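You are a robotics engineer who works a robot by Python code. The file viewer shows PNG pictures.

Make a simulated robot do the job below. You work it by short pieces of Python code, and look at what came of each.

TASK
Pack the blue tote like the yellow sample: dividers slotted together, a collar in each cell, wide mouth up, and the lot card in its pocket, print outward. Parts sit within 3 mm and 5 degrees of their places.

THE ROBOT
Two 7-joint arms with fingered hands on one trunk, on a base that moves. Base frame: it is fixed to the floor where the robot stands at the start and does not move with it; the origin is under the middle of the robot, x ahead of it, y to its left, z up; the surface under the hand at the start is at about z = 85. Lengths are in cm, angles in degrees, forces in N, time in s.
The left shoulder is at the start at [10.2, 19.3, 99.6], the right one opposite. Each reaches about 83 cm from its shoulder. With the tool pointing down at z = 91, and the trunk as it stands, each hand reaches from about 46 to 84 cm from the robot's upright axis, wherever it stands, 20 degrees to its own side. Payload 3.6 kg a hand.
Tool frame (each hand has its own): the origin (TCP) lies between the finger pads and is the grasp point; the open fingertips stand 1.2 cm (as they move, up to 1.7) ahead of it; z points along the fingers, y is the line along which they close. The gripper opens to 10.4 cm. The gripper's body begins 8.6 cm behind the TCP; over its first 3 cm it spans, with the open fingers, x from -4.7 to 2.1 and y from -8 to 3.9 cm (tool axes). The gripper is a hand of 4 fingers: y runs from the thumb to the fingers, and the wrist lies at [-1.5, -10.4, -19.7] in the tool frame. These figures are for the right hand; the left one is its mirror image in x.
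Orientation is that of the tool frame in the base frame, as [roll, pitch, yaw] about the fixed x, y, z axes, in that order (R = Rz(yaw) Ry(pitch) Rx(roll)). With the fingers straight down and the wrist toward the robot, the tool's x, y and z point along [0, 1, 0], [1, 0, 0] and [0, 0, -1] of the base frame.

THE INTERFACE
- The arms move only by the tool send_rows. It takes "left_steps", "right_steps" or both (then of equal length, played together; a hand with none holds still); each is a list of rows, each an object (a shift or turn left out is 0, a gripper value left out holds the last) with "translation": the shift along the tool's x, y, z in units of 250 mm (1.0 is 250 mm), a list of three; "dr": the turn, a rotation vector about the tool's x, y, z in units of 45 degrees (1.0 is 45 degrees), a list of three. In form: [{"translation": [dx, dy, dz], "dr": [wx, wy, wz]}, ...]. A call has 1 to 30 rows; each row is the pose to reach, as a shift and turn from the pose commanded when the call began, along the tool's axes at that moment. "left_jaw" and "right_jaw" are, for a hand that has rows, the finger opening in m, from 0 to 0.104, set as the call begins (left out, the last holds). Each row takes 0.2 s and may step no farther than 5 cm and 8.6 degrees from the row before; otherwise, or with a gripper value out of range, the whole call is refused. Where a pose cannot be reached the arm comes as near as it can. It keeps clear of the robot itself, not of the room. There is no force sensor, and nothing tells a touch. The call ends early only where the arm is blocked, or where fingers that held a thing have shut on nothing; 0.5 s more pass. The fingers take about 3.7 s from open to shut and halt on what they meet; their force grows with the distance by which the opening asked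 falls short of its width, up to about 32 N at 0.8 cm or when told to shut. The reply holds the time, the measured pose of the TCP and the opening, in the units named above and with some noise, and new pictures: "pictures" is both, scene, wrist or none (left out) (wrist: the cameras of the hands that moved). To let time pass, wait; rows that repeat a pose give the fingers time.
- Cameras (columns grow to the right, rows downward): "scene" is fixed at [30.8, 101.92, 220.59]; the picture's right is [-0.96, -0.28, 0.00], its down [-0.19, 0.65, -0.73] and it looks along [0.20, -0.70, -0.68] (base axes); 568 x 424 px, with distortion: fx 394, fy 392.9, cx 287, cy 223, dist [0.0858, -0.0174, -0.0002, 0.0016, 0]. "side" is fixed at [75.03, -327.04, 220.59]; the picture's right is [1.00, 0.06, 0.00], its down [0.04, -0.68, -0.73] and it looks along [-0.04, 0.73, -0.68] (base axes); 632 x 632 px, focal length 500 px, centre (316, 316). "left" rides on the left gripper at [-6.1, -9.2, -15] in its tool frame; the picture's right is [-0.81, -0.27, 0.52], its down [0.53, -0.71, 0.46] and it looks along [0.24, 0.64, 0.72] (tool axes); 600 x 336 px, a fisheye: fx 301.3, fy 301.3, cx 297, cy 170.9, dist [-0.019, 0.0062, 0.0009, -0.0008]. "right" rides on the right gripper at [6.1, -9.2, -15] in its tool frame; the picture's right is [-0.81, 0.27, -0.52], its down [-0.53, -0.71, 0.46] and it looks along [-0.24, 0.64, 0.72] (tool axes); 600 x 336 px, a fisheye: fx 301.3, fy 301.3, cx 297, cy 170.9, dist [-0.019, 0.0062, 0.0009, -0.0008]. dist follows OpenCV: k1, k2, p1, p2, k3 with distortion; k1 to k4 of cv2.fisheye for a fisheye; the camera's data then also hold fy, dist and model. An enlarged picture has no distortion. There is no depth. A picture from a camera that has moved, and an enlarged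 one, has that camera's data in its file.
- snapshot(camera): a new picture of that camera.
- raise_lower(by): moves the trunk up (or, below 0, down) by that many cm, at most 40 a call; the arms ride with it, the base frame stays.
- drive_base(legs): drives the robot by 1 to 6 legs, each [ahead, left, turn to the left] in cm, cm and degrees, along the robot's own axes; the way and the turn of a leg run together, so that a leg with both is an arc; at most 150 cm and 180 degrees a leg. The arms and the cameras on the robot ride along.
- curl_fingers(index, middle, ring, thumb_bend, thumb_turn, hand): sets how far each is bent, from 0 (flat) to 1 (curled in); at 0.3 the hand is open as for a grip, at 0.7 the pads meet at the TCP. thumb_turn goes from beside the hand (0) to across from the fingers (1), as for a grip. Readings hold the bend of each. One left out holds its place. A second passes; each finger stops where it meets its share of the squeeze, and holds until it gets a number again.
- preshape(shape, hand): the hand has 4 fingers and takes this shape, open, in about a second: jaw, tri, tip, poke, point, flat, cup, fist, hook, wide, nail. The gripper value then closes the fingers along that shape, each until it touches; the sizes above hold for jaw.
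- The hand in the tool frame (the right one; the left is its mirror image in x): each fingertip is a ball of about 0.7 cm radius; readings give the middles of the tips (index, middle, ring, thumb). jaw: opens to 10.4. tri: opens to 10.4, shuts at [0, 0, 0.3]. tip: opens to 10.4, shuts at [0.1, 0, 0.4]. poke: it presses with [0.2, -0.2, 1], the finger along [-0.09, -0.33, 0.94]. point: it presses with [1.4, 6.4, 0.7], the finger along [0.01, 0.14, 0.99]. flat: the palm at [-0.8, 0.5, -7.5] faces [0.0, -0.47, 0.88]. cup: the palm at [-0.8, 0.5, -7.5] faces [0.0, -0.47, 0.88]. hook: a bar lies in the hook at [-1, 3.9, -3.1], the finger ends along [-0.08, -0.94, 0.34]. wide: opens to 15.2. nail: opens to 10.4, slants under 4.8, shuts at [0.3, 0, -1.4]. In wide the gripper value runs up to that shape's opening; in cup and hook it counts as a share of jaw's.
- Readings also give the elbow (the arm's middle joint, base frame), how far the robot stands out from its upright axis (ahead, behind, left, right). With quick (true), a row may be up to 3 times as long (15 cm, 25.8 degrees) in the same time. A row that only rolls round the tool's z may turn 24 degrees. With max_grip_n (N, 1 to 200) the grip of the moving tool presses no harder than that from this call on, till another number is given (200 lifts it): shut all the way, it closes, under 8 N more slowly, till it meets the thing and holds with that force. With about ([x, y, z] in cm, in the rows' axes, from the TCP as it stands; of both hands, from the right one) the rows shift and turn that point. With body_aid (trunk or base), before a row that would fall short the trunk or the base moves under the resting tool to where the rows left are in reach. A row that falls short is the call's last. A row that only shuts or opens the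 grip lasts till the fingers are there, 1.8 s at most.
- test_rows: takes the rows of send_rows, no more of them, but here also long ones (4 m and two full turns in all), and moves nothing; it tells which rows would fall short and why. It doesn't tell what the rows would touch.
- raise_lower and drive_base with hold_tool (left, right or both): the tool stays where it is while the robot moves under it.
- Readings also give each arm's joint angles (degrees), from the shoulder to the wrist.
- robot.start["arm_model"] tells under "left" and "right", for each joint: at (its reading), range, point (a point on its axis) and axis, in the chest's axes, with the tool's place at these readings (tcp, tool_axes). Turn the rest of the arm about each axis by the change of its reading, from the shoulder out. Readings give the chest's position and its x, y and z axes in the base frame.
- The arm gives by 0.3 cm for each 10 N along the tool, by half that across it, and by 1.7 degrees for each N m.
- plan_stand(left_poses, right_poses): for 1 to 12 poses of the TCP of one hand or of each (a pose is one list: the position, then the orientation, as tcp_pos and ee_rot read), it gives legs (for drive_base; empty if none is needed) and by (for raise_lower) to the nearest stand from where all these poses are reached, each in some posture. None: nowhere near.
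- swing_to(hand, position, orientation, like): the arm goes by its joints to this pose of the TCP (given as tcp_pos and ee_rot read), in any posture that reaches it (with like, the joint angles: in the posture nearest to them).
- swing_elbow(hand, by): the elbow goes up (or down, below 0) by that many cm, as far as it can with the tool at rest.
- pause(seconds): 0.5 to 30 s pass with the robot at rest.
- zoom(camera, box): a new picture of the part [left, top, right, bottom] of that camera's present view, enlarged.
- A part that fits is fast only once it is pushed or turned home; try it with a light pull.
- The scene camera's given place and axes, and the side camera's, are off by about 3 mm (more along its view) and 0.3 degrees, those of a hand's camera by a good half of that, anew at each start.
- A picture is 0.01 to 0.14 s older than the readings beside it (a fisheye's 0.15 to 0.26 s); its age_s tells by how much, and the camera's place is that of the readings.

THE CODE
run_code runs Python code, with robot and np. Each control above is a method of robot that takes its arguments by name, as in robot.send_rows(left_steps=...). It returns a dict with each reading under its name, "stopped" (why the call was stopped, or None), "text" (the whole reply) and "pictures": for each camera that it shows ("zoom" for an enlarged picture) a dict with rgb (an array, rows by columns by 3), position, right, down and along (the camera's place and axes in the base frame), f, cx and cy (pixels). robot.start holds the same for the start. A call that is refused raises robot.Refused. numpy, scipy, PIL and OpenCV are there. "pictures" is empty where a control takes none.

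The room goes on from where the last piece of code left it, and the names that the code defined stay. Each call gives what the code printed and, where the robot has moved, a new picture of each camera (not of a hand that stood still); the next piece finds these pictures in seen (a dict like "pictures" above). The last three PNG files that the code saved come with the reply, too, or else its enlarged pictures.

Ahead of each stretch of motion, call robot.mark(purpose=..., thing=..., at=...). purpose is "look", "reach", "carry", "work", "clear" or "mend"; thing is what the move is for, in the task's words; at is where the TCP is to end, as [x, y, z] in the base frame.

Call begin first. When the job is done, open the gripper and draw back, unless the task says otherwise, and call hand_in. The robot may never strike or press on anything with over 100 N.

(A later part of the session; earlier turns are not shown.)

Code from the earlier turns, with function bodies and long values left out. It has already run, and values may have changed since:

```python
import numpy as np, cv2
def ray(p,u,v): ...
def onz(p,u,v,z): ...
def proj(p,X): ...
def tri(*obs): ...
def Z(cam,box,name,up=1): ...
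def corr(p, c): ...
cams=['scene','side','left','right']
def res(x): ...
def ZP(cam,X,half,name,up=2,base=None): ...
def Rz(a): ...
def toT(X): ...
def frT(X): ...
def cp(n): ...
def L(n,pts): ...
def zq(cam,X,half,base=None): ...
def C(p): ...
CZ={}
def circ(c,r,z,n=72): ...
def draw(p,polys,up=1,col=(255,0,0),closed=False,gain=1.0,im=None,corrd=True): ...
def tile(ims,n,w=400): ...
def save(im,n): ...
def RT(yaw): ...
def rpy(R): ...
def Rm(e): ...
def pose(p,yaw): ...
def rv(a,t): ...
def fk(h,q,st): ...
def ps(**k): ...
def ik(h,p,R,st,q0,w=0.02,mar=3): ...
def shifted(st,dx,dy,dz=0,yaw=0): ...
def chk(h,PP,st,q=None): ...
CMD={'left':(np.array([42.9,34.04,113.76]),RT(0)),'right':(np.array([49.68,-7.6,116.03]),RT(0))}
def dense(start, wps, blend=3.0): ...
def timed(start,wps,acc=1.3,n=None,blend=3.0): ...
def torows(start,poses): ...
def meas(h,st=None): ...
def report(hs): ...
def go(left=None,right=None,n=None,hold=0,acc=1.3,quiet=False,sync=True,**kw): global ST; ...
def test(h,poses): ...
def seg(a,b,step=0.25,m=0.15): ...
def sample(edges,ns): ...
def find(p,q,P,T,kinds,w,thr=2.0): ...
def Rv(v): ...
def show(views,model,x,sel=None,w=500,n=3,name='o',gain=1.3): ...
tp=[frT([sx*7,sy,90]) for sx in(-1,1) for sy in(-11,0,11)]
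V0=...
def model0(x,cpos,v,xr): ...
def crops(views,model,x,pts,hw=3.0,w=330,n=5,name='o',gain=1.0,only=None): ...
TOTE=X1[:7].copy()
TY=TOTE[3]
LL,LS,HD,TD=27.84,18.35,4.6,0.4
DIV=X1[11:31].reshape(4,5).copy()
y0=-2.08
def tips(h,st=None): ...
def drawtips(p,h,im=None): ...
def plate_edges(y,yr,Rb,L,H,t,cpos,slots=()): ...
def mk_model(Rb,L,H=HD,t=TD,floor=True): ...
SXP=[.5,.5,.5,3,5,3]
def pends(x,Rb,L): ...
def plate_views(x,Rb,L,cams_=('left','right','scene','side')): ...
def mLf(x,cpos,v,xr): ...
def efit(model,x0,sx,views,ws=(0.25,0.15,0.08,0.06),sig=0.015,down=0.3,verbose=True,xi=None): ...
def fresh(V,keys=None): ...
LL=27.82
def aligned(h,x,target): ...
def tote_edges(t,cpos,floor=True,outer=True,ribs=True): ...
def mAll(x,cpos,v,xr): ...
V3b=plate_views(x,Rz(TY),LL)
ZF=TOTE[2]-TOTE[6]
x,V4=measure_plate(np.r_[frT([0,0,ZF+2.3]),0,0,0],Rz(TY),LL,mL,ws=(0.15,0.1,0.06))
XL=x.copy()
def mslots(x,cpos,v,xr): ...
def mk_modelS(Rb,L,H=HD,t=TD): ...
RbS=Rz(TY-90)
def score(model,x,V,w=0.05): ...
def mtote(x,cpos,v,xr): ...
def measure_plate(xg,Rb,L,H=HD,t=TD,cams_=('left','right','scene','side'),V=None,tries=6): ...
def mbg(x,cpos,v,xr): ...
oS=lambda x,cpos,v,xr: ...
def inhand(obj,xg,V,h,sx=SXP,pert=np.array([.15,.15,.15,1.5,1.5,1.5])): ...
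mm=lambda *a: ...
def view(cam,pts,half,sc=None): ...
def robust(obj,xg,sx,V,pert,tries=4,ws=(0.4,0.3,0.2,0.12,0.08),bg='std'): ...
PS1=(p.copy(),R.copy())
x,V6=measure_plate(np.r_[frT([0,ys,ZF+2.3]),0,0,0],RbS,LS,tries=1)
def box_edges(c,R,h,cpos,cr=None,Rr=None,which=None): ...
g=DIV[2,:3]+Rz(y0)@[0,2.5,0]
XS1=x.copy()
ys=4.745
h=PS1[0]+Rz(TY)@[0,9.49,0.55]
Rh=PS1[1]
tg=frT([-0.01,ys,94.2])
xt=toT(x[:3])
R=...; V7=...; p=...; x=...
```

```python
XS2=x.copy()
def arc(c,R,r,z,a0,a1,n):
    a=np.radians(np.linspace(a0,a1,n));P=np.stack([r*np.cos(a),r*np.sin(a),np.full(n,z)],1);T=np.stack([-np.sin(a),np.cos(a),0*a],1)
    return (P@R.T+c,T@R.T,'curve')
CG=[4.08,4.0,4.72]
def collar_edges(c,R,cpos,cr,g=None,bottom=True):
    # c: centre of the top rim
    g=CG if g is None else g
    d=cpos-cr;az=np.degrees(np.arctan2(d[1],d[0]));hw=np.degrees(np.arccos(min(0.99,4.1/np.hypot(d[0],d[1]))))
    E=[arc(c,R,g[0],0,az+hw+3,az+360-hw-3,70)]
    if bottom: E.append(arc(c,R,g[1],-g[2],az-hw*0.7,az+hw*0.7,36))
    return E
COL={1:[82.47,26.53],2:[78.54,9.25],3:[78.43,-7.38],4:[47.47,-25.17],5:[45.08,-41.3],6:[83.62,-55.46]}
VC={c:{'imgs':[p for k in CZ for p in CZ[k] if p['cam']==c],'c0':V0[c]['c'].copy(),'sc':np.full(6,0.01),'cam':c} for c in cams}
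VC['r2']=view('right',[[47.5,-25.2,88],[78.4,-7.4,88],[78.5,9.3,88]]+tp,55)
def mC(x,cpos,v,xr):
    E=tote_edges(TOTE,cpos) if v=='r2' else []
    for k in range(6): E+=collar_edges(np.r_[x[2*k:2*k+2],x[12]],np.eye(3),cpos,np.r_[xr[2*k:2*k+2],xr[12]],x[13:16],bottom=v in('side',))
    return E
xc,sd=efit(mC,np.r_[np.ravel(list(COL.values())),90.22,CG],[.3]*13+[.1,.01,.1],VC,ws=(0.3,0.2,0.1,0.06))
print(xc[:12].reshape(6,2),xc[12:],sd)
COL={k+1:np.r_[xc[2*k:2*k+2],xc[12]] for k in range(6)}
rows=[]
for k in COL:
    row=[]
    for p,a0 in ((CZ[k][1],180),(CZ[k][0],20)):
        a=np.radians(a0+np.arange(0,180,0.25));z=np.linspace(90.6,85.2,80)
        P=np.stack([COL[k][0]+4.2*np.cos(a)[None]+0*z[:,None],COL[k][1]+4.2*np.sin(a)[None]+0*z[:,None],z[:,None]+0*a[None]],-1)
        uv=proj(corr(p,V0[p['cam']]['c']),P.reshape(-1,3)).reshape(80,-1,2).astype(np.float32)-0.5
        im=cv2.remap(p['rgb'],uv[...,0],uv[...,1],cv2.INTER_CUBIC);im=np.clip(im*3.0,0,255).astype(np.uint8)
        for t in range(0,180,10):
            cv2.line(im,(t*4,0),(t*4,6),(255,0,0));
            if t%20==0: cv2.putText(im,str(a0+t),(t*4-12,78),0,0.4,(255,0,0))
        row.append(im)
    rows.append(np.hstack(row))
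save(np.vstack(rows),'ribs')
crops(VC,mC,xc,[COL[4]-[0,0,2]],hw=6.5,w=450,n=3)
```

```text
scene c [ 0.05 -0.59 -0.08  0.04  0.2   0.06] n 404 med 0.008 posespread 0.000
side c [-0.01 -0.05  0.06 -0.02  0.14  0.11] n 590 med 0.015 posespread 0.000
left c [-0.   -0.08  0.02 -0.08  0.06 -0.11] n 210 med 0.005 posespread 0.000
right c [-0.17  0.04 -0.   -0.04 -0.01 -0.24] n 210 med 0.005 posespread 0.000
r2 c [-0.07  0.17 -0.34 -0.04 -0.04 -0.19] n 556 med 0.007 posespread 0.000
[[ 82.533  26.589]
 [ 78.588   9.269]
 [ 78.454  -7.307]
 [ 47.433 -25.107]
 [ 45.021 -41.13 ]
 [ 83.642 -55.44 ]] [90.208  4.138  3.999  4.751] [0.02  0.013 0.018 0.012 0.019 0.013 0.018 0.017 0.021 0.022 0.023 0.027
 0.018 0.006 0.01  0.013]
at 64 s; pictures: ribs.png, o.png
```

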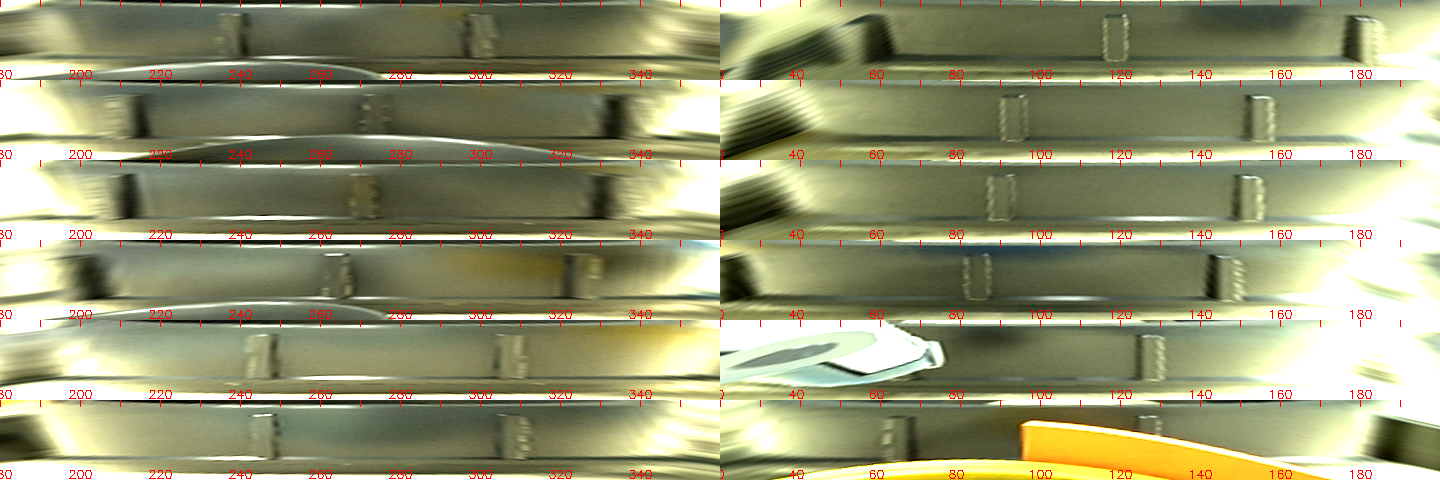

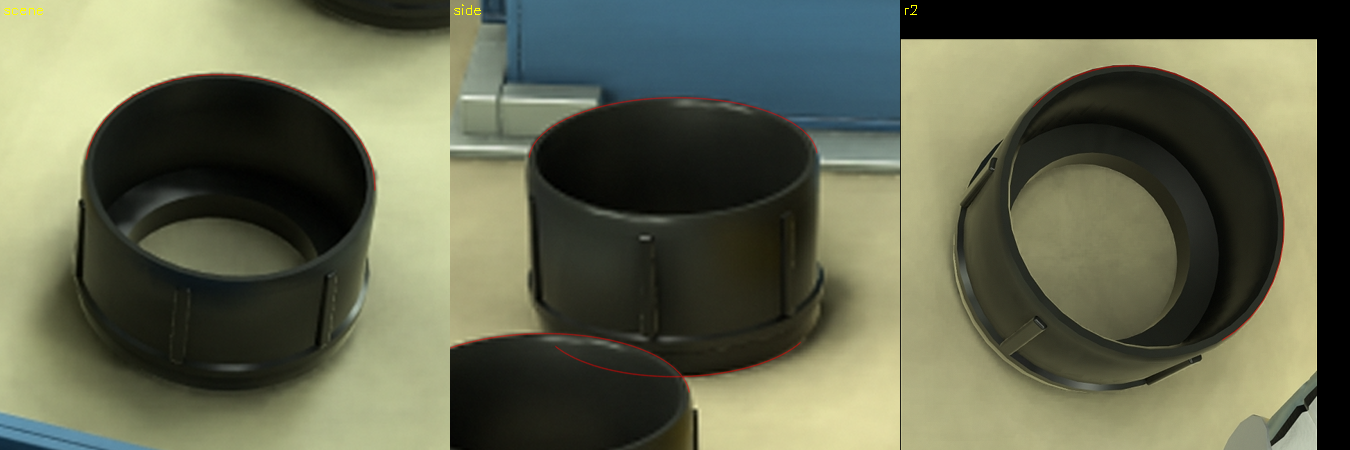

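```python
CG=[4.138,4.0,4.75]
CELL={n:frT([sx_*4.74,sy_*9.48,0]) for n,sx_,sy_ in (('NR',-1,-1),('NM',-1,0),('NL',-1,1),('FR',1,-1),('FM',1,0),('FL',1,1))}
YR,YL=TY+45,TY-45
GY={4:69.3,5:51.5,3:15.7,6:-8.3,1:13.7,2:-11.5}
def cp_(k,z,y=None): return pose([COL[k][0],COL[k][1],z],GY[k] if y is None else y)
def ce_(n,z,y): return pose([CELL[n][0],CELL[n][1],z],y)
def tp_(v): return (np.array(v[:3]),Rm(v[3:]))
for y4 in (69.3,9.3):
    r=test('right',[tp_(v) for v in [cp_(4,95,y4),cp_(4,89.8,y4),cp_(4,98,y4),ce_('NM',98,YR),ce_('NM',90.6,YR),ce_('NM',95,YR),cp_(5,95),cp_(5,89.8),cp_(5,98),ce_('NR',98,YR),ce_('NR',90.6,YR)]])
Rp=[cp_(6,89.8),cp_(6,99),cp_(3,89.8),ce_('FR',90.6,YR),ce_('FR',98,YR),ce_('FM',90.6,YR),ce_('FM',98,YR)]
Lp=[cp_(1,89.8),cp_(1,99),cp_(2,89.8),ce_('FL',90.6,YL),ce_('FL',98,YL)]
print('B',ps(right_poses=Rp,left_poses=Lp))
print('B+NL',ps(right_poses=Rp,left_poses=Lp+[ce_('NL',90.6,YL),ce_('NL',98,YL)]))
cardp=[pose([46.3,37.6,91.3],-2),pose([41,-5.2,92],-2),pose([41,-5.2,99],-2)]
print('card',ps(left_poses=cardp))
print('card+NL',ps(left_poses=cardp+[ce_('NL',90.6,YL),ce_('NL',98,YL)]))
print('all left',ps(left_poses=Lp+cardp+[ce_('NL',90.6,YL),ce_('NL',98,YL)]))
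print('all right',ps(right_poses=Rp+[cp_(4,89.8),cp_(5,89.8),ce_('NM',90.6,YR),ce_('NR',90.6,YR),ce_('NR',98,YR)]))
save(np.zeros((8,8,3),np.uint8),'nil')
```

```text
every row is in reach
right fingertips at the last pose, as now bent (base frame): [[50.3, -3.4, 90.3], [51.5, -4.6, 90.2], [52.7, -5.8, 90.6], [42.1, -11.8, 90.4]]
every row is in reach
right fingertips at the last pose, as now bent (base frame): [[50.3, -3.4, 90.3], [51.5, -4.6, 90.2], [52.7, -5.8, 90.6], [42.1, -11.8, 90.4]]
B legs: [[22.5, -15.0, 0.0]]
by: 20.0
B+NL legs: [[30.0, -22.5, 0.0], [0.0, 0.0, 15.0]]
by: 20.0
card legs: []
by: 10.0
card+NL legs: []
by: 10.0
all left legs: [[7.5, 15.0, 0.0], [0.0, 0.0, -60.0]]
by: -10.0
all right legs: [[22.5, -22.5, 0.0], [0.0, 0.0, 15.0]]
by: 30.0
at 64 s; pictures: scene, side, nil.png
```

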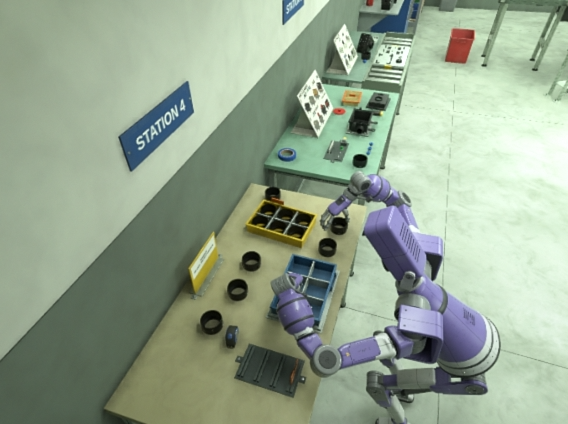

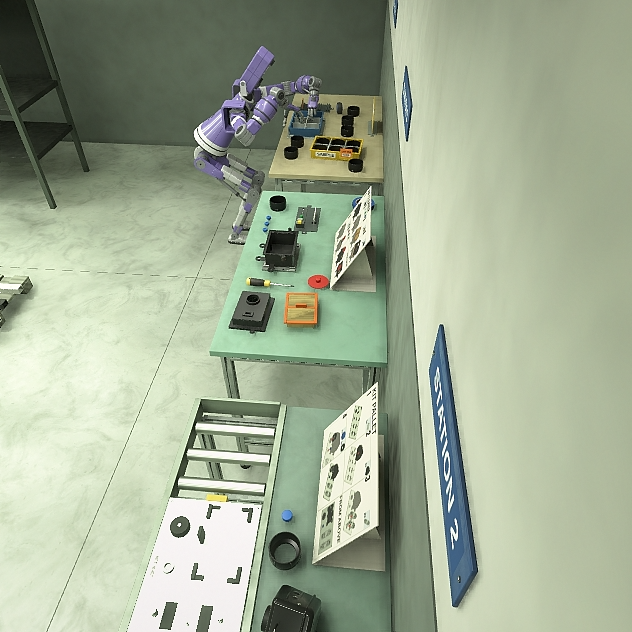

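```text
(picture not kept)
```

```python
p,R=CMD['left']
robot.mark(purpose='clear',thing='second short divider',at=[55,27,99])
go(left=[],n=1,left_jaw=0.02,quiet=True)
go(left=[(p+[0,0,6.3],R,2.5,3.5),([55,27,99],RT(-52),4.2)])
robot.mark(purpose='reach',thing='collar',at=[float(COL[4][0]),float(COL[4][1]),89.7])
ST=robot.preshape(shape='tip',hand='right')
go(right=[([COL[4][0],COL[4][1],93],RT(GY[4]),3)],quiet=True);ST=robot.pause(seconds=0.5);report(['right'])
V8={'right':view('right',[COL[4]-[0,0,1]]+tp,60)}
def mbg(x,cpos,v,xr):
    E=tote_edges(TOTE,cpos,floor=False);top=lambda ax,s: ax==1 and s[2]>0
    for y,Rb,L in ((XL,Rz(TY),LL),(XS1,RbS,LS),(XS2,RbS,LS)):
        E+=box_edges(y[:3],Rv(y[3:6])@Rb,[.2,L/2,2.3],cpos,which=top)
    return E
XS1=np.r_[frT([0,-4.745,ZF+2.29]),0,0,0];XS2=np.r_[frT([0,4.745,ZF+2.29]),0,0,0]
efit(mbg,[0],[1],V8,ws=(0.5,0.3,0.2,0.1,0.06))
def offs(V,h):
    q=V[h]['imgs'][0];a=corr(q,V[h]['c']);b=corr(q,CCH[h]);p=meas(h)[0]
    Ma=np.stack([a['right'],a['down'],a['along']],1);Mb=np.stack([b['right'],b['down'],b['along']],1)
    return a['position']+Ma@Mb.T@(p-b['position'])-p
CCH={'left':np.zeros(6),'right':np.zeros(6)}
print('offset of TCP by hand camera',offs(V8,'right'))
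P=meas('right')[0]
g1=zq('side',P,14);g2=zq('scene',P,24);g3=zq('right',P,100)
save(tile([drawtips(g,'right') for g in(g1,g2,g3)],3,600),'o')
```

```text
rows 10
left tcp [55.   26.98 98.97] rot [-179.9, 0.0, 38.1] err [ 0.   -0.02 -0.03] [0.08 0.06 0.1 ] open 1.82
  tips [[-0.93, 1.7, 0.45], [0.78, 1.73, 0.34], [2.45, -0.76, -5.55], [-0.04, -1.79, 0.26]] bend [0.62, 0.62, 0.95, 0.63, 1.0]
  q [136.5, 61.6, -65.7, 88.7, 107.4, -87.2, -19.2] elbow [26.78, 45.17, 103.35]
t 67.5 chest [8.68, 0.02, 101.02] base [0.2, -0.09, -0.2] stopped None
right tcp [ 47.35 -25.03  93.02] rot [180.0, 0.2, 159.4] err [-0.08  0.08  0.02] [-0.07 -0.19  0.1 ] open 10.36
  tips [[0.12, 5.84, 0.24], [-0.89, -0.39, -4.72], [-2.54, -0.68, -5.57], [-0.08, -5.98, 0.22]] bend [0.3, 0.93, 0.95, 0.3, 0.97]
  q [117.8, 70.7, -52.2, 106.5, 114.5, -85.9, -29.3] elbow [22.81, -48.07, 99.07]
t 71.0 chest [8.67, -0.02, 100.82] base [0.2, -0.09, -0.2] stopped None
right c [-0.49 -0.03 -0.63  0.02  0.14 -0.28] n 398 med 0.007 posespread 0.000
offset of TCP by hand camera [-0.662 -0.281  0.254]
at 71 s; pictures: scene, right, left, side, o.png
```

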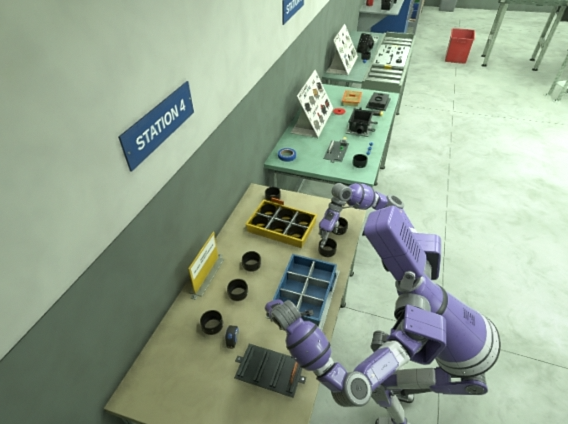

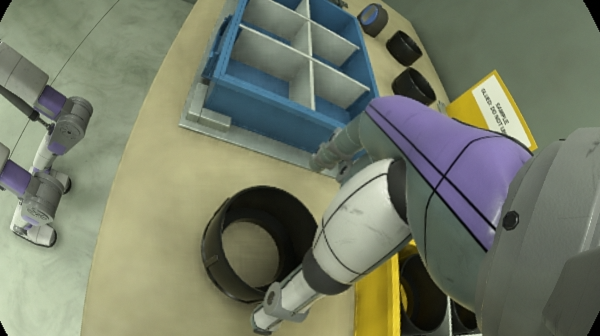

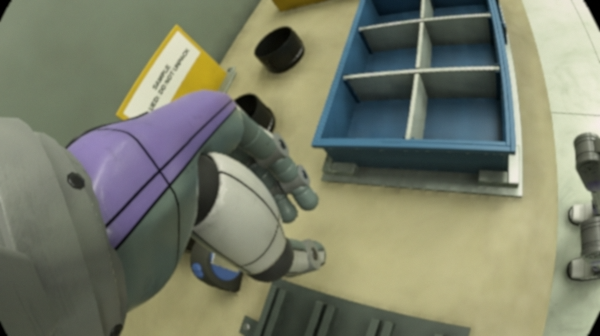

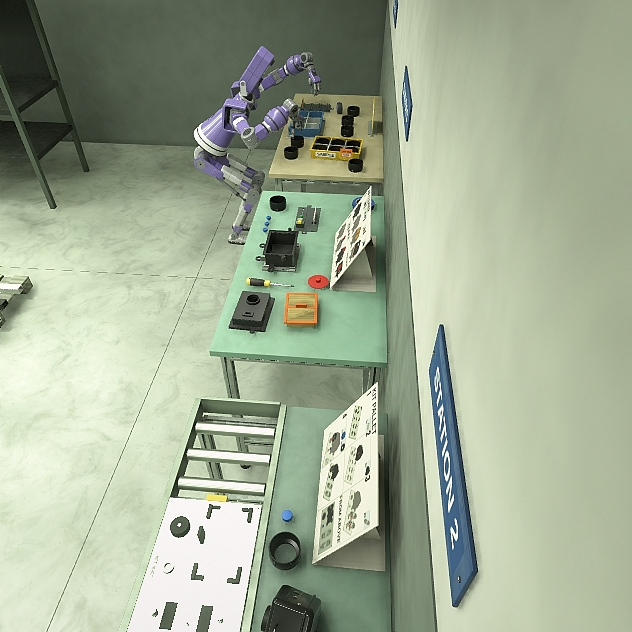

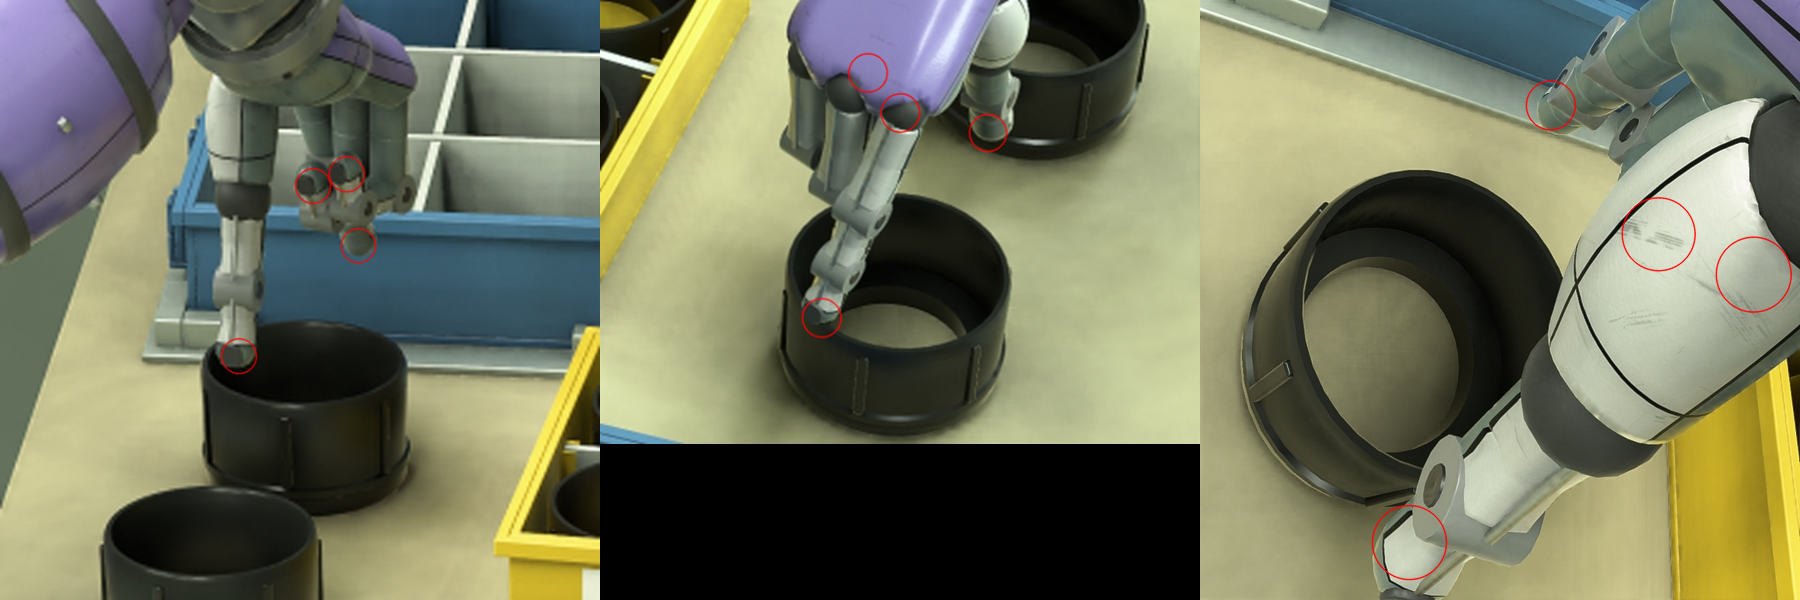

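```python
def mchk(x,cpos,v,xr):
    E=mbg(x,cpos,v,xr)
    if v!='left': E+=collar_edges(COL[4],np.eye(3),cpos,COL[4],bottom=False)
    for k in (1,2,3):
        if v in('left','right'):E+=collar_edges(COL[k],np.eye(3),cpos,COL[k],bottom=False)
    return E
V8={'right':view('right',[COL[4]-[0,0,1],COL[1],COL[2]]+tp,60),'left':view('left',tp+[COL[3]],50),'scene':view('scene',[frT([0,-10,90]),COL[4]],35),'side':view('side',[frT([0,-10,90])],28)}
V8['right']['sc']=np.array([.5,.5,.5,.5,.5,.5])
efit(mchk,[0],[1],V8,ws=(0.5,0.4,0.3,0.2,0.1,0.06))
print(offs(V8,'right'),offs(V8,'left'))
crops(V8,mchk,[0],[COL[4],frT([-7,-12,91])],hw=5.5,w=380,n=4)
for n_,VV,h in (('0',V0,'right'),('7',V7,'right'),('8',V8,'right'),('0',V0,'left'),('4',V4,'left'),('3',V3b,'left'),('7',V7,'left'),('8',V8,'left')):
    if 'c' not in VV[h]: continue
    q=VV[h]['imgs'][0];a=corr(q,VV[h]['c']);M=np.stack([q['right'],q['down'],q['along']],1)
    print(n_,h,q['position'],a['position']-q['position'],M@VV[h]['c'][3:])
```

```text
right c [-0.13  0.11 -0.41  0.07  0.1  -0.21] n 638 med 0.010 posespread 0.000
left c [-0.09 -0.21  0.03 -0.05 -0.09 -0.28] n 583 med 0.016 posespread 0.000
scene c [ 0.07 -0.6  -0.07  0.02  0.2   0.05] n 450 med 0.016 posespread 0.000
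side c [-0.01 -0.05  0.06 -0.02  0.14  0.11] n 460 med 0.020 posespread 0.000
[-0.242 -0.282  0.214] [ 0.097 -0.157  0.118]
0 right [ 40.51  -1.59 131.23] [-0.081  0.124 -0.109] [-0.154  0.102  0.156]
7 right [ 33.97 -29.06 115.03] [-0.323 -0.16   0.031] [-0.108 -0.115  0.162]
8 right [ 38.39 -31.46 108.  ] [-0.276 -0.303  0.182] [-0.01  -0.196  0.148]
0 left [ 33.82  27.91 128.74] [ 0.076 -0.04   0.027] [-0.099  0.059  0.088]
4 left [ 42.07   0.57 110.99] [ 0.019 -0.061  0.108] [-0.067  0.028  0.109]
7 left [ 48.58  16.77 104.23] [ 0.035 -0.179  0.393] [-0.236  0.097  0.172]
8 left [ 44.63  30.3  114.05] [ 0.09  -0.172  0.116] [-0.123  0.031  0.266]
at 71 s; pictures: o.png
```

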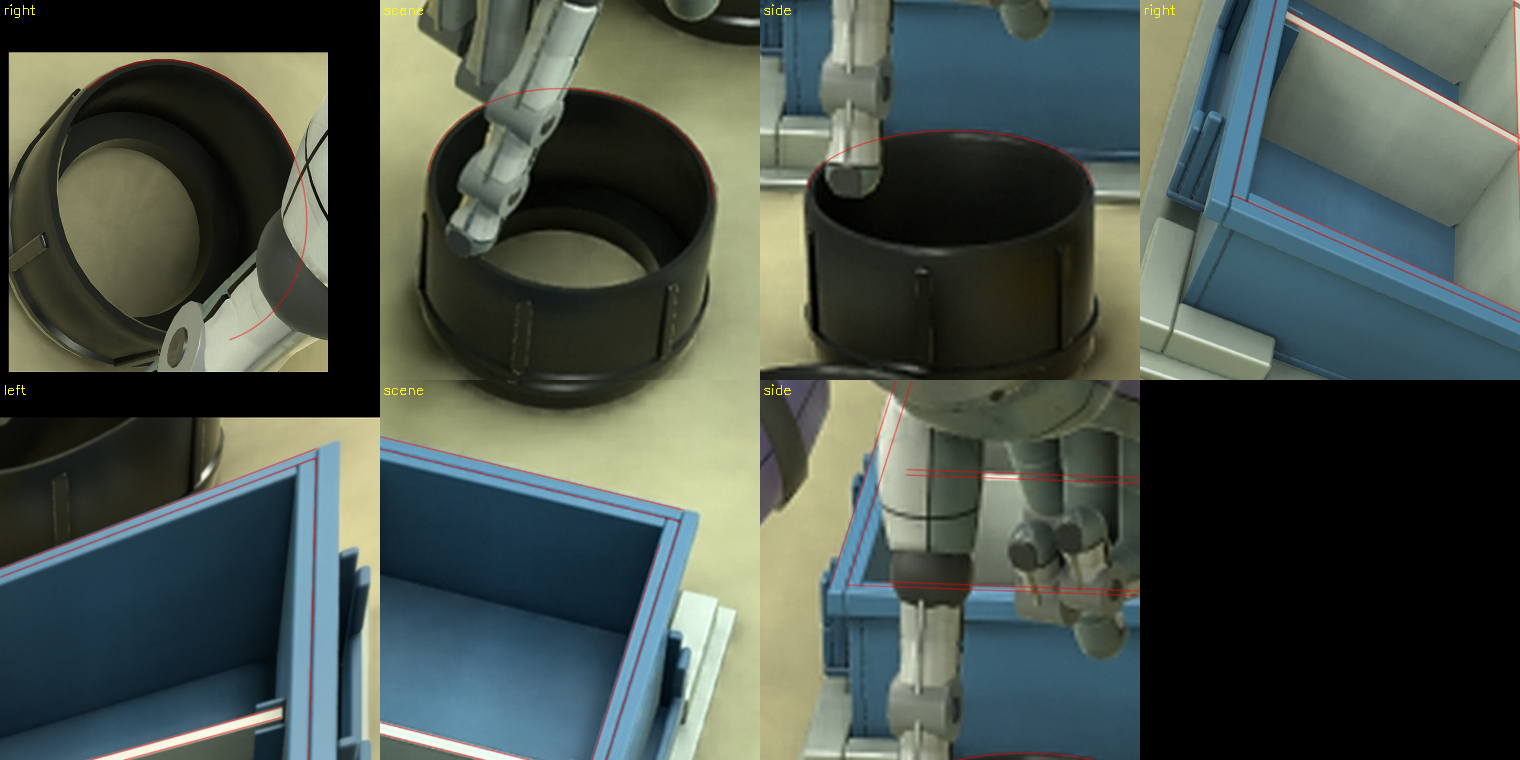

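```python
OFF={'right':np.array([0.17,0.2,-0.1]),'left':np.array([-0.03,0.15,-0.1])}
g=np.r_[COL[4][:2],89.72]+OFF['right']+Rz(GY[4])@[0.05,0,0]
go(right=[(g+[0,0,2],RT(GY[4]),1.2,1),(g,RT(GY[4]),1.2)],right_jaw=0.096,quiet=True)
go(right=[],n=1,right_jaw=0.0,max_grip_n=12)
```

```text
rows 1
right tcp [ 47.57 -24.84  89.72] rot [180.0, 0.2, 159.4] err [-0.05  0.02  0.1 ] [-0.07 -0.19  0.1 ] open 8.09
  tips [[0.1, 4.69, 0.46], [-0.88, -0.36, -5.22], [-2.5, -0.7, -6.01], [-0.08, -4.6, 0.32]] bend [0.39, 0.96, 0.98, 0.4, 0.99]
  q [113.0, 72.3, -53.2, 108.6, 112.8, -81.1, -31.4] elbow [22.08, -48.28, 98.34]
t 73.8 chest [8.67, -0.02, 100.82] base [0.2, -0.09, -0.2] stopped None
at 74 s; pictures: scene, right, side
```

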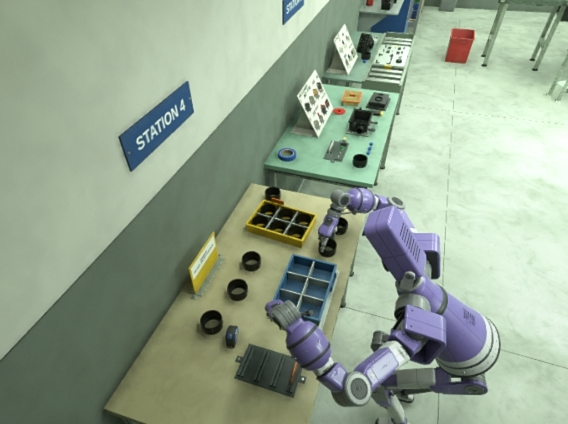

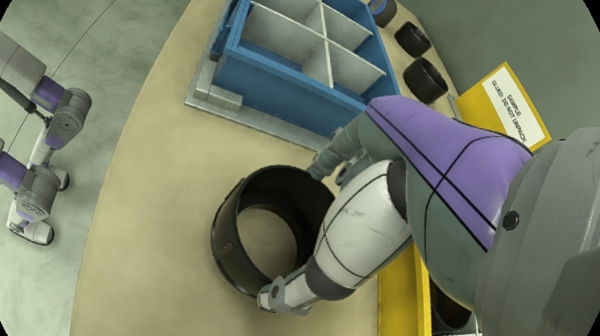

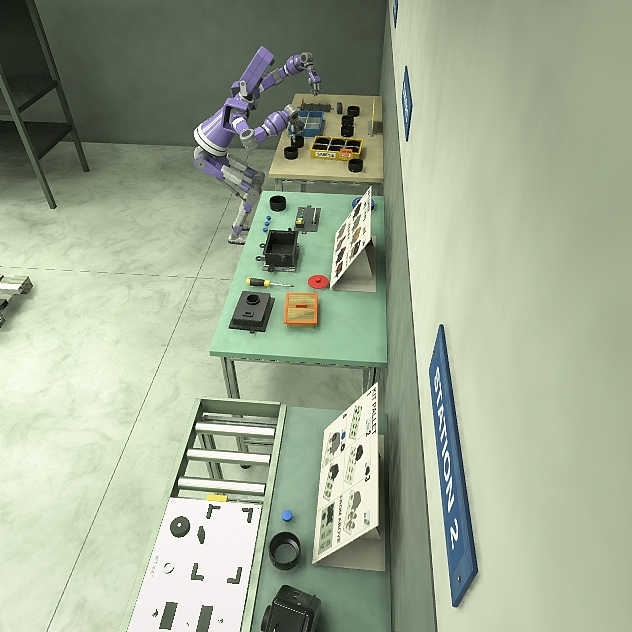

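```python
ZT=85.46
def collar_obj(x,cpos,v,xr):
    R=Rv([x[3],x[4],0]);c=x[:3];cr=xr[:3]
    d=cpos-cr;az=np.degrees(np.arctan2(d[1],d[0]));dh=np.hypot(d[0],d[1]);hw=np.degrees(np.arccos(min(0.99,4.1/dh)))
    E=[arc(c,R,CG[0],0,az+hw+3,az+360-hw-3,70)]
    el=np.degrees(np.arctan2(d[2]+4,dh-4.2))
    if el<60: E.append(arc(c,R,CG[1],-CG[2],az-35,az+35,24))
    E.append(arc(c,R,CG[3],-CG[2]-0.02,az+180-50,az+180+50,30)) if el>42 else None
    if el>66: E.append(arc(c,R,CG[4],-CG[5],az-hw*0.8,az+hw*0.8,30))
    return E
CG=[4.138,4.0,4.75,2.85,4.3,3.8]
def collar_views(c,cams_=cams):
    V={}
    for k in cams_:
        if k in('left','right'): V[k]=view(k,[c+[0,0,-1.5],c+[3,0,-2],c+[-3,0,-2],c+[0,3,-2],c+[0,-3,-2]][:(5 if np.linalg.norm(meas(k)[0]-c)<8 else 1)]+tp,55)
        if k=='scene': V[k]=view(k,[c-[0,0,3]],24)
        if k=='side': V[k]=view(k,[c-[0,0,3]],14)
    return V
def measure_collar(c,V=None,tries=3,cams_=cams):
    V=V or collar_views(c,cams_)
    x,sd,model=robust(collar_obj,np.r_[c,0,0],[.5,.5,.5,4,4],V,np.array([.15,.15,.15,2,2]),tries)
    print('top T',toT(x[:3]),'tilt',x[3:],'bottom T',toT(x[:3]+Rv([x[3],x[4],0])@[0,0,-4.75]),'sd',sd)
    crops(V,model,x,[x[:3]-[0,0,2.5]],n=4,w=380,hw=7,gain=1.3)
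    return np.r_[x,0],V
def carry_collar(h,g,gy,cell,y,via=None):
    t=np.r_[CELL[cell][:2]+OFF[h][:2],g[2]+6.8]
    robot.mark(purpose='carry',thing='collar',at=[float(t[0]),float(t[1]),float(g[2]+0.8)])
    W=[(g+[0,0,1.2],RT(gy),1.0,0),(g+[0,0,9.5],RT(gy),3,3.0)]+(via or [])+[(t+[0,0,2.7],RT(y),3.6,2.2),(t,RT(y),1.2)]
    go(**{h:W},quiet=True)
    global ST
    ST=robot.pause(seconds=0.5);report([h])
carry_collar('right',g,GY[4],'NM',YR)
x,V9=measure_collar(np.r_[CELL['NM'][:2],97.0])
```

```text
right tcp [46.98  1.77 96.44] rot [179.9, 0.1, 132.8] err [-0.05 -0.12  0.02] [-0.01 -0.14 -0.13] open 7.87
  tips [[0.02, 4.67, 0.36], [-0.93, -0.22, -5.9], [-2.5, -0.36, -6.68], [-0.08, -4.6, 0.32]] bend [0.39, 1.0, 1.0, 0.41, 0.99]
  q [136.4, 30.8, -66.4, 116.3, 83.1, -84.9, 43.9] elbow [37.91, -33.05, 104.65]
t 77.6 chest [8.67, -0.02, 100.84] base [0.2, -0.09, -0.2] stopped None
scene c [ 0.07 -0.6  -0.07  0.03  0.21  0.05] n 322 med 0.018 posespread 0.000
side c [-0.01 -0.05  0.06 -0.02  0.14  0.11] n 408 med 0.016 posespread 0.000
left c [ 0.18 -0.2  -0.24 -0.09  0.01 -0.29] n 455 med 0.020 posespread 0.000
right c [ 0.    0.14 -0.22  0.21  0.04 -0.18] n 416 med 0.012 posespread 0.000
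scores [252, 255, 254] 256
top T [-4.668  0.06  96.973] tilt [-0.128 -0.639] bottom T [-4.615  0.051 92.224] sd [0.018 0.017 0.011 0.189 0.239]
at 78 s; pictures: scene, right, side, o.png
```

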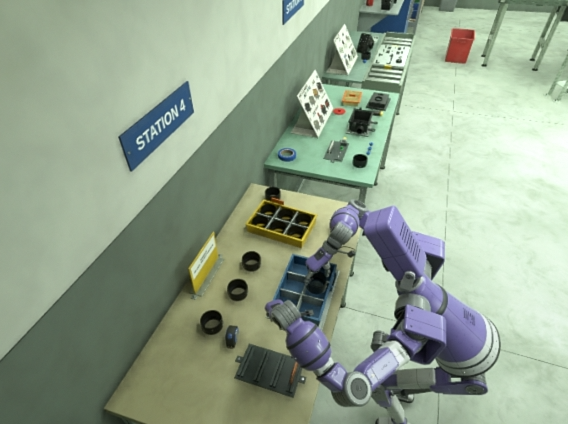

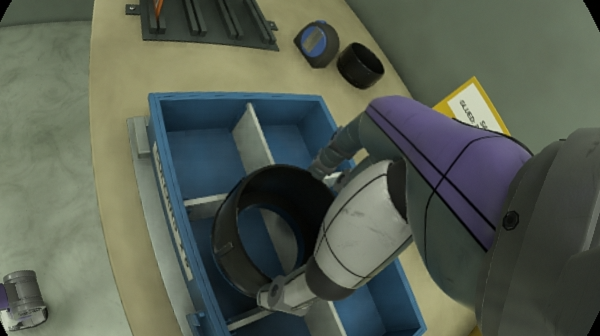

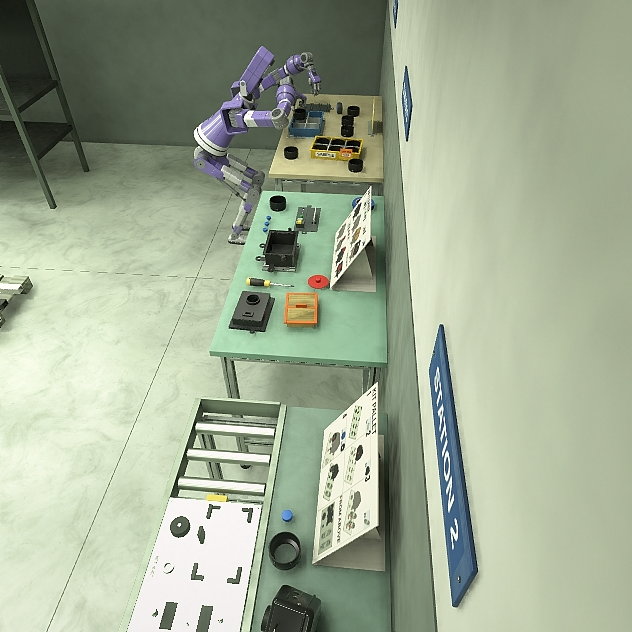

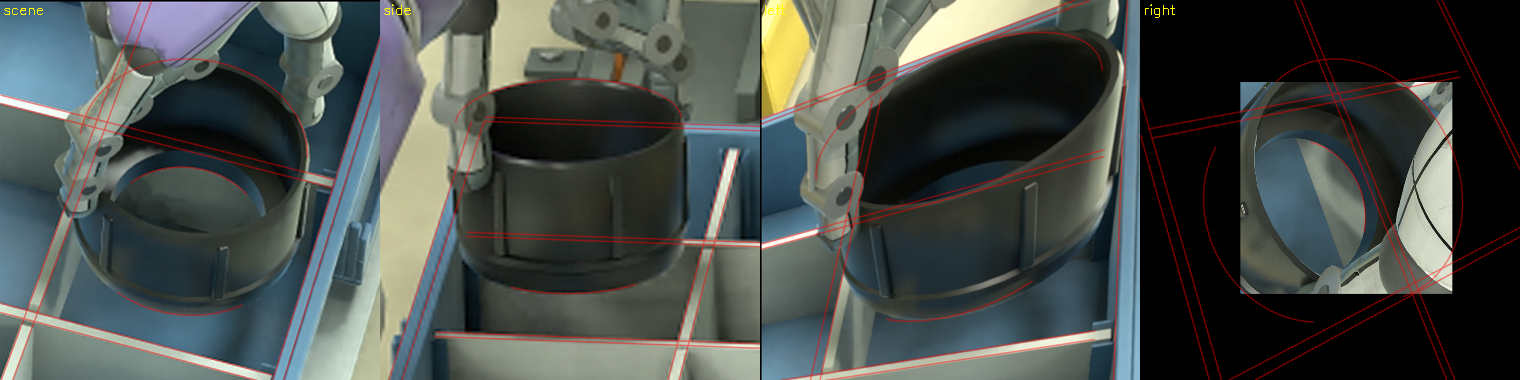

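```python
CSTAT={'left':V8['left']['c'].copy()}
V9['left']['c0']=CSTAT['left'].copy();V9['left']['sc']=np.array([.04]*3+[.06]*3)
x,V9=measure_collar(np.r_[CELL['NM'][:2],97.0],V=V9)
def lower_collar(h,x,cell,level=1.0):
    mid=x.copy();mid[:3]=x[:3]+Rv(x[3:6])@[0,0,-3.8];mid[3:6]*=level
    tg=np.r_[CELL[cell][:2],mid[2]-0.5];p,R=aligned(h,mid,tg)
    print('trim',p-CMD[h][0]);assert np.linalg.norm((p-CMD[h][0])[:2])<0.7
    go(**{h:[(p,R,0.5,0.3),(p+[0,0,ZF+0.95-tg[2]-0.05],R,0.75)]})
lower_collar('right',x,'NM',0.7)
P=meas('right')[0]
save(tile([draw(zq(k,P,hf),[circ(CELL['NM'],4.14,ZF+4.75)],closed=True,gain=1.3) for k,hf in(('side',14),('scene',24),('left',60))],3,500),'o2')
```

```text
scene c [ 0.07 -0.6  -0.07  0.03  0.21  0.05] n 323 med 0.018 posespread 0.000
side c [-0.01 -0.05  0.06 -0.02  0.14  0.11] n 406 med 0.016 posespread 0.000
left c [-0.08 -0.21  0.03 -0.06 -0.09 -0.31] n 550 med 0.017 posespread 0.000
right c [ 0.01  0.15 -0.22  0.22  0.04 -0.18] n 418 med 0.012 posespread 0.000
scores [280, 280, 280] 274
top T [-4.669  0.053 96.971] tilt [-0.023 -0.699] bottom T [-4.611  0.053 92.221] sd [0.017 0.016 0.01  0.184 0.231]
trim [-0.091 -0.049 -0.501]
rows 9
right tcp [46.78  1.79 90.43] rot [-179.6, 0.0, 133.0] err [-0.16 -0.05 -0.01] [-0.29 -0.2   0.07] open 7.87
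  tips [[0.02, 4.67, 0.36], [-0.93, -0.22, -5.9], [-2.5, -0.36, -6.68], [-0.08, -4.6, 0.32]] bend [0.39, 1.0, 1.0, 0.41, 0.99]
  q [130.6, 32.9, -70.9, 121.5, 76.2, -80.7, 46.2] elbow [37.85, -34.21, 101.69]
t 79.7 chest [8.69, -0.02, 100.77] base [0.2, -0.09, -0.2] stopped None
at 80 s; pictures: scene, right, side, o.png, o2.png
```

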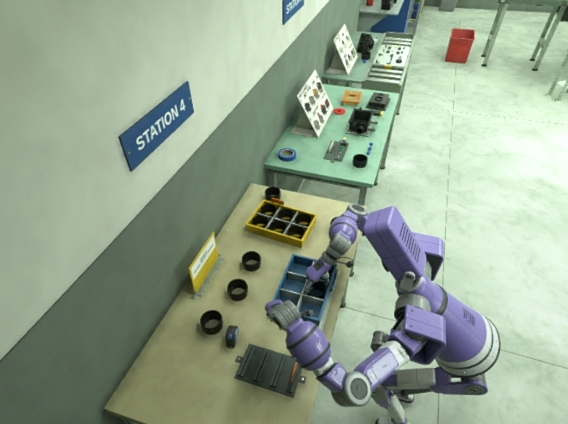

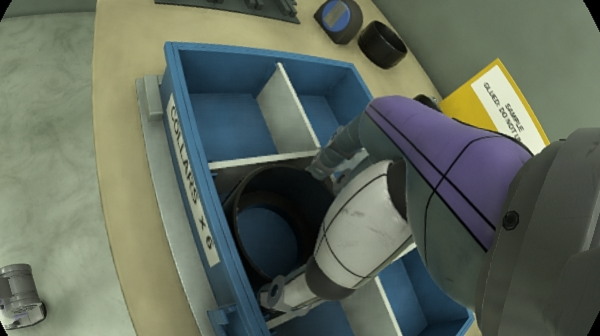

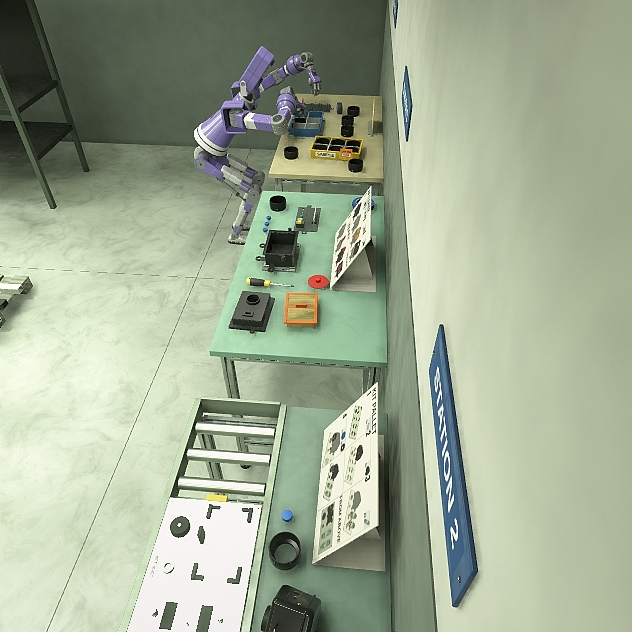

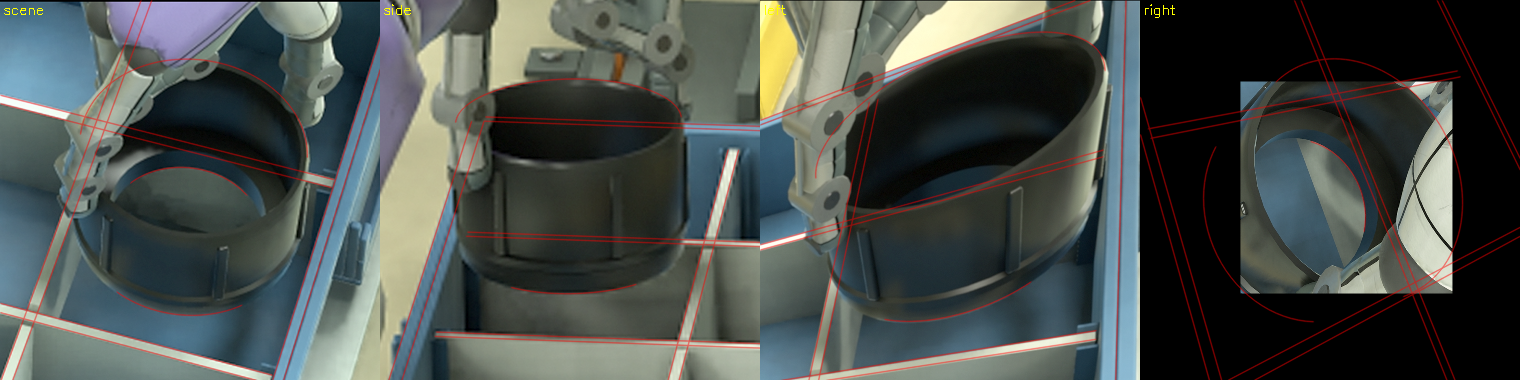

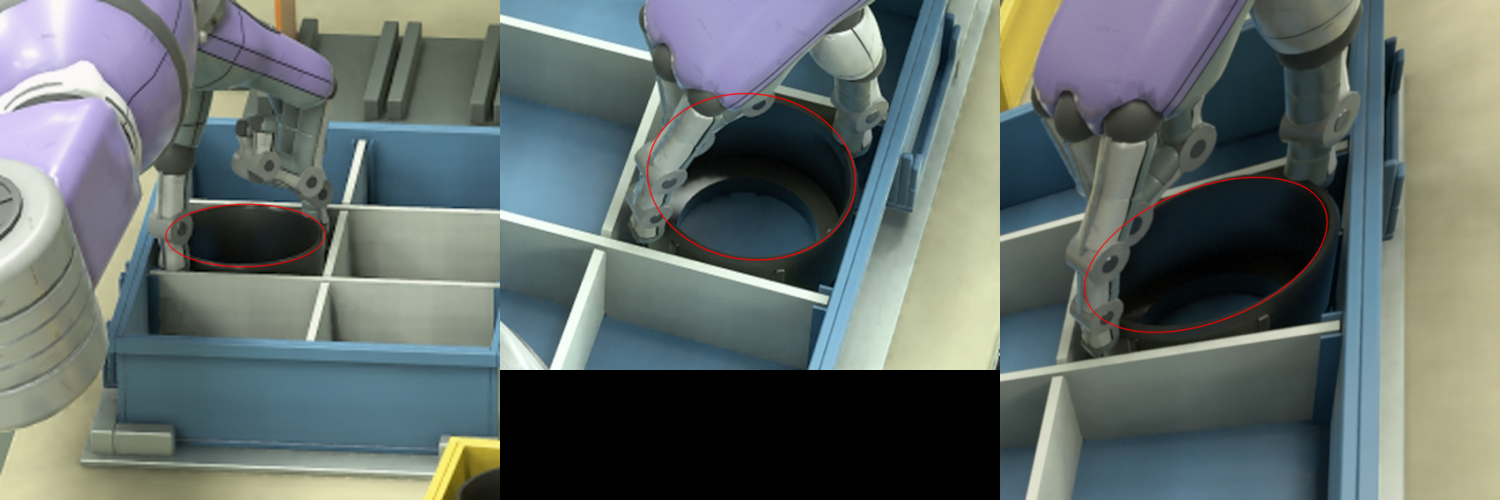

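```python
def release(h):
    p,R=CMD[h]
    robot.mark(purpose='clear',thing='collar',at=[float(p[0]),float(p[1]),float(p[2]+5)])
    go(**{h:[],h+'_jaw':0.087},n=1)
    return [(p+[0,0,1.8],R,1.0,0),(p+[0,0,6],R,3,3)]
def grasp_pt(h,k): return np.r_[COL[k][:2],89.72]+OFF[h]+Rz(GY[k])@[0.03,0,0]
W=release('right')
assert ST['right_opening']>8.45
g=grasp_pt('right',5)
robot.mark(purpose='reach',thing='collar',at=[float(a) for a in g])
go(right=W+[(g+[0,0,6.5],RT(GY[5]),4.2,3),(g+[0,0,3.5],RT(GY[5]),1.5)])
def look_tips(h,cs=(('side',14),('scene',24))):
    P=meas(h)[0]-[0,0,2];ims=[]
    for k,hf in cs:
        p=zq(k,P,hf);q=C(p);im=p['rgb'].copy()
        for X in tips(h)[[0,3]]-OFF[h]:
            u=proj(q,X)[0];r=0.7*p['f']/((X-q['position'])@q['along'])
            cv2.circle(im,(int(u[0]*16-8),int(u[1]*16-8)),int(r*16),(255,0,0),1,cv2.LINE_AA,4)
        ims.append(im)
    return ims
save(tile(look_tips('right')+[draw(zq('scene',CELL['NM']+[0,0,90],24),[circ(CELL['NM'],4.14,ZF+4.75)],closed=True,gain=1.3)],3,520),'o')
```

```text
rows 1
right tcp [46.82  1.8  90.45] rot [-179.6, 0.0, 132.9] err [-0.12 -0.04  0.01] [-0.29 -0.2  -0.03] open 8.74
  tips [[0.01, 5.17, 0.37], [-0.93, -0.22, -5.9], [-2.5, -0.36, -6.68], [0.0, -4.88, 0.28]] bend [0.35, 1.0, 1.0, 0.38, 0.98]
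  q [130.6, 32.9, -70.9, 121.5, 76.2, -80.7, 46.2] elbow [37.85, -34.21, 101.69]
t 80.8 chest [8.69, -0.01, 100.77] base [0.2, -0.09, -0.2] stopped None
rows 16
right tcp [ 45.2  -40.89  93.07] rot [179.9, 0.0, 141.7] err [-0.01  0.02 -0.05] [ 0.08 -0.06  0.2 ] open 8.7
  tips [[0.07, 5.01, 0.38], [-0.92, -0.37, -4.72], [-2.51, -0.7, -5.44], [-0.03, -5.17, 0.31]] bend [0.37, 0.93, 0.95, 0.36, 0.98]
  q [115.8, 88.7, -52.5, 95.5, 117.3, -86.9, -39.6] elbow [13.64, -50.34, 100.61]
t 84.4 chest [8.68, -0.02, 100.77] base [0.2, -0.09, -0.2] stopped None
at 84 s; pictures: scene, right, side, o.png
```

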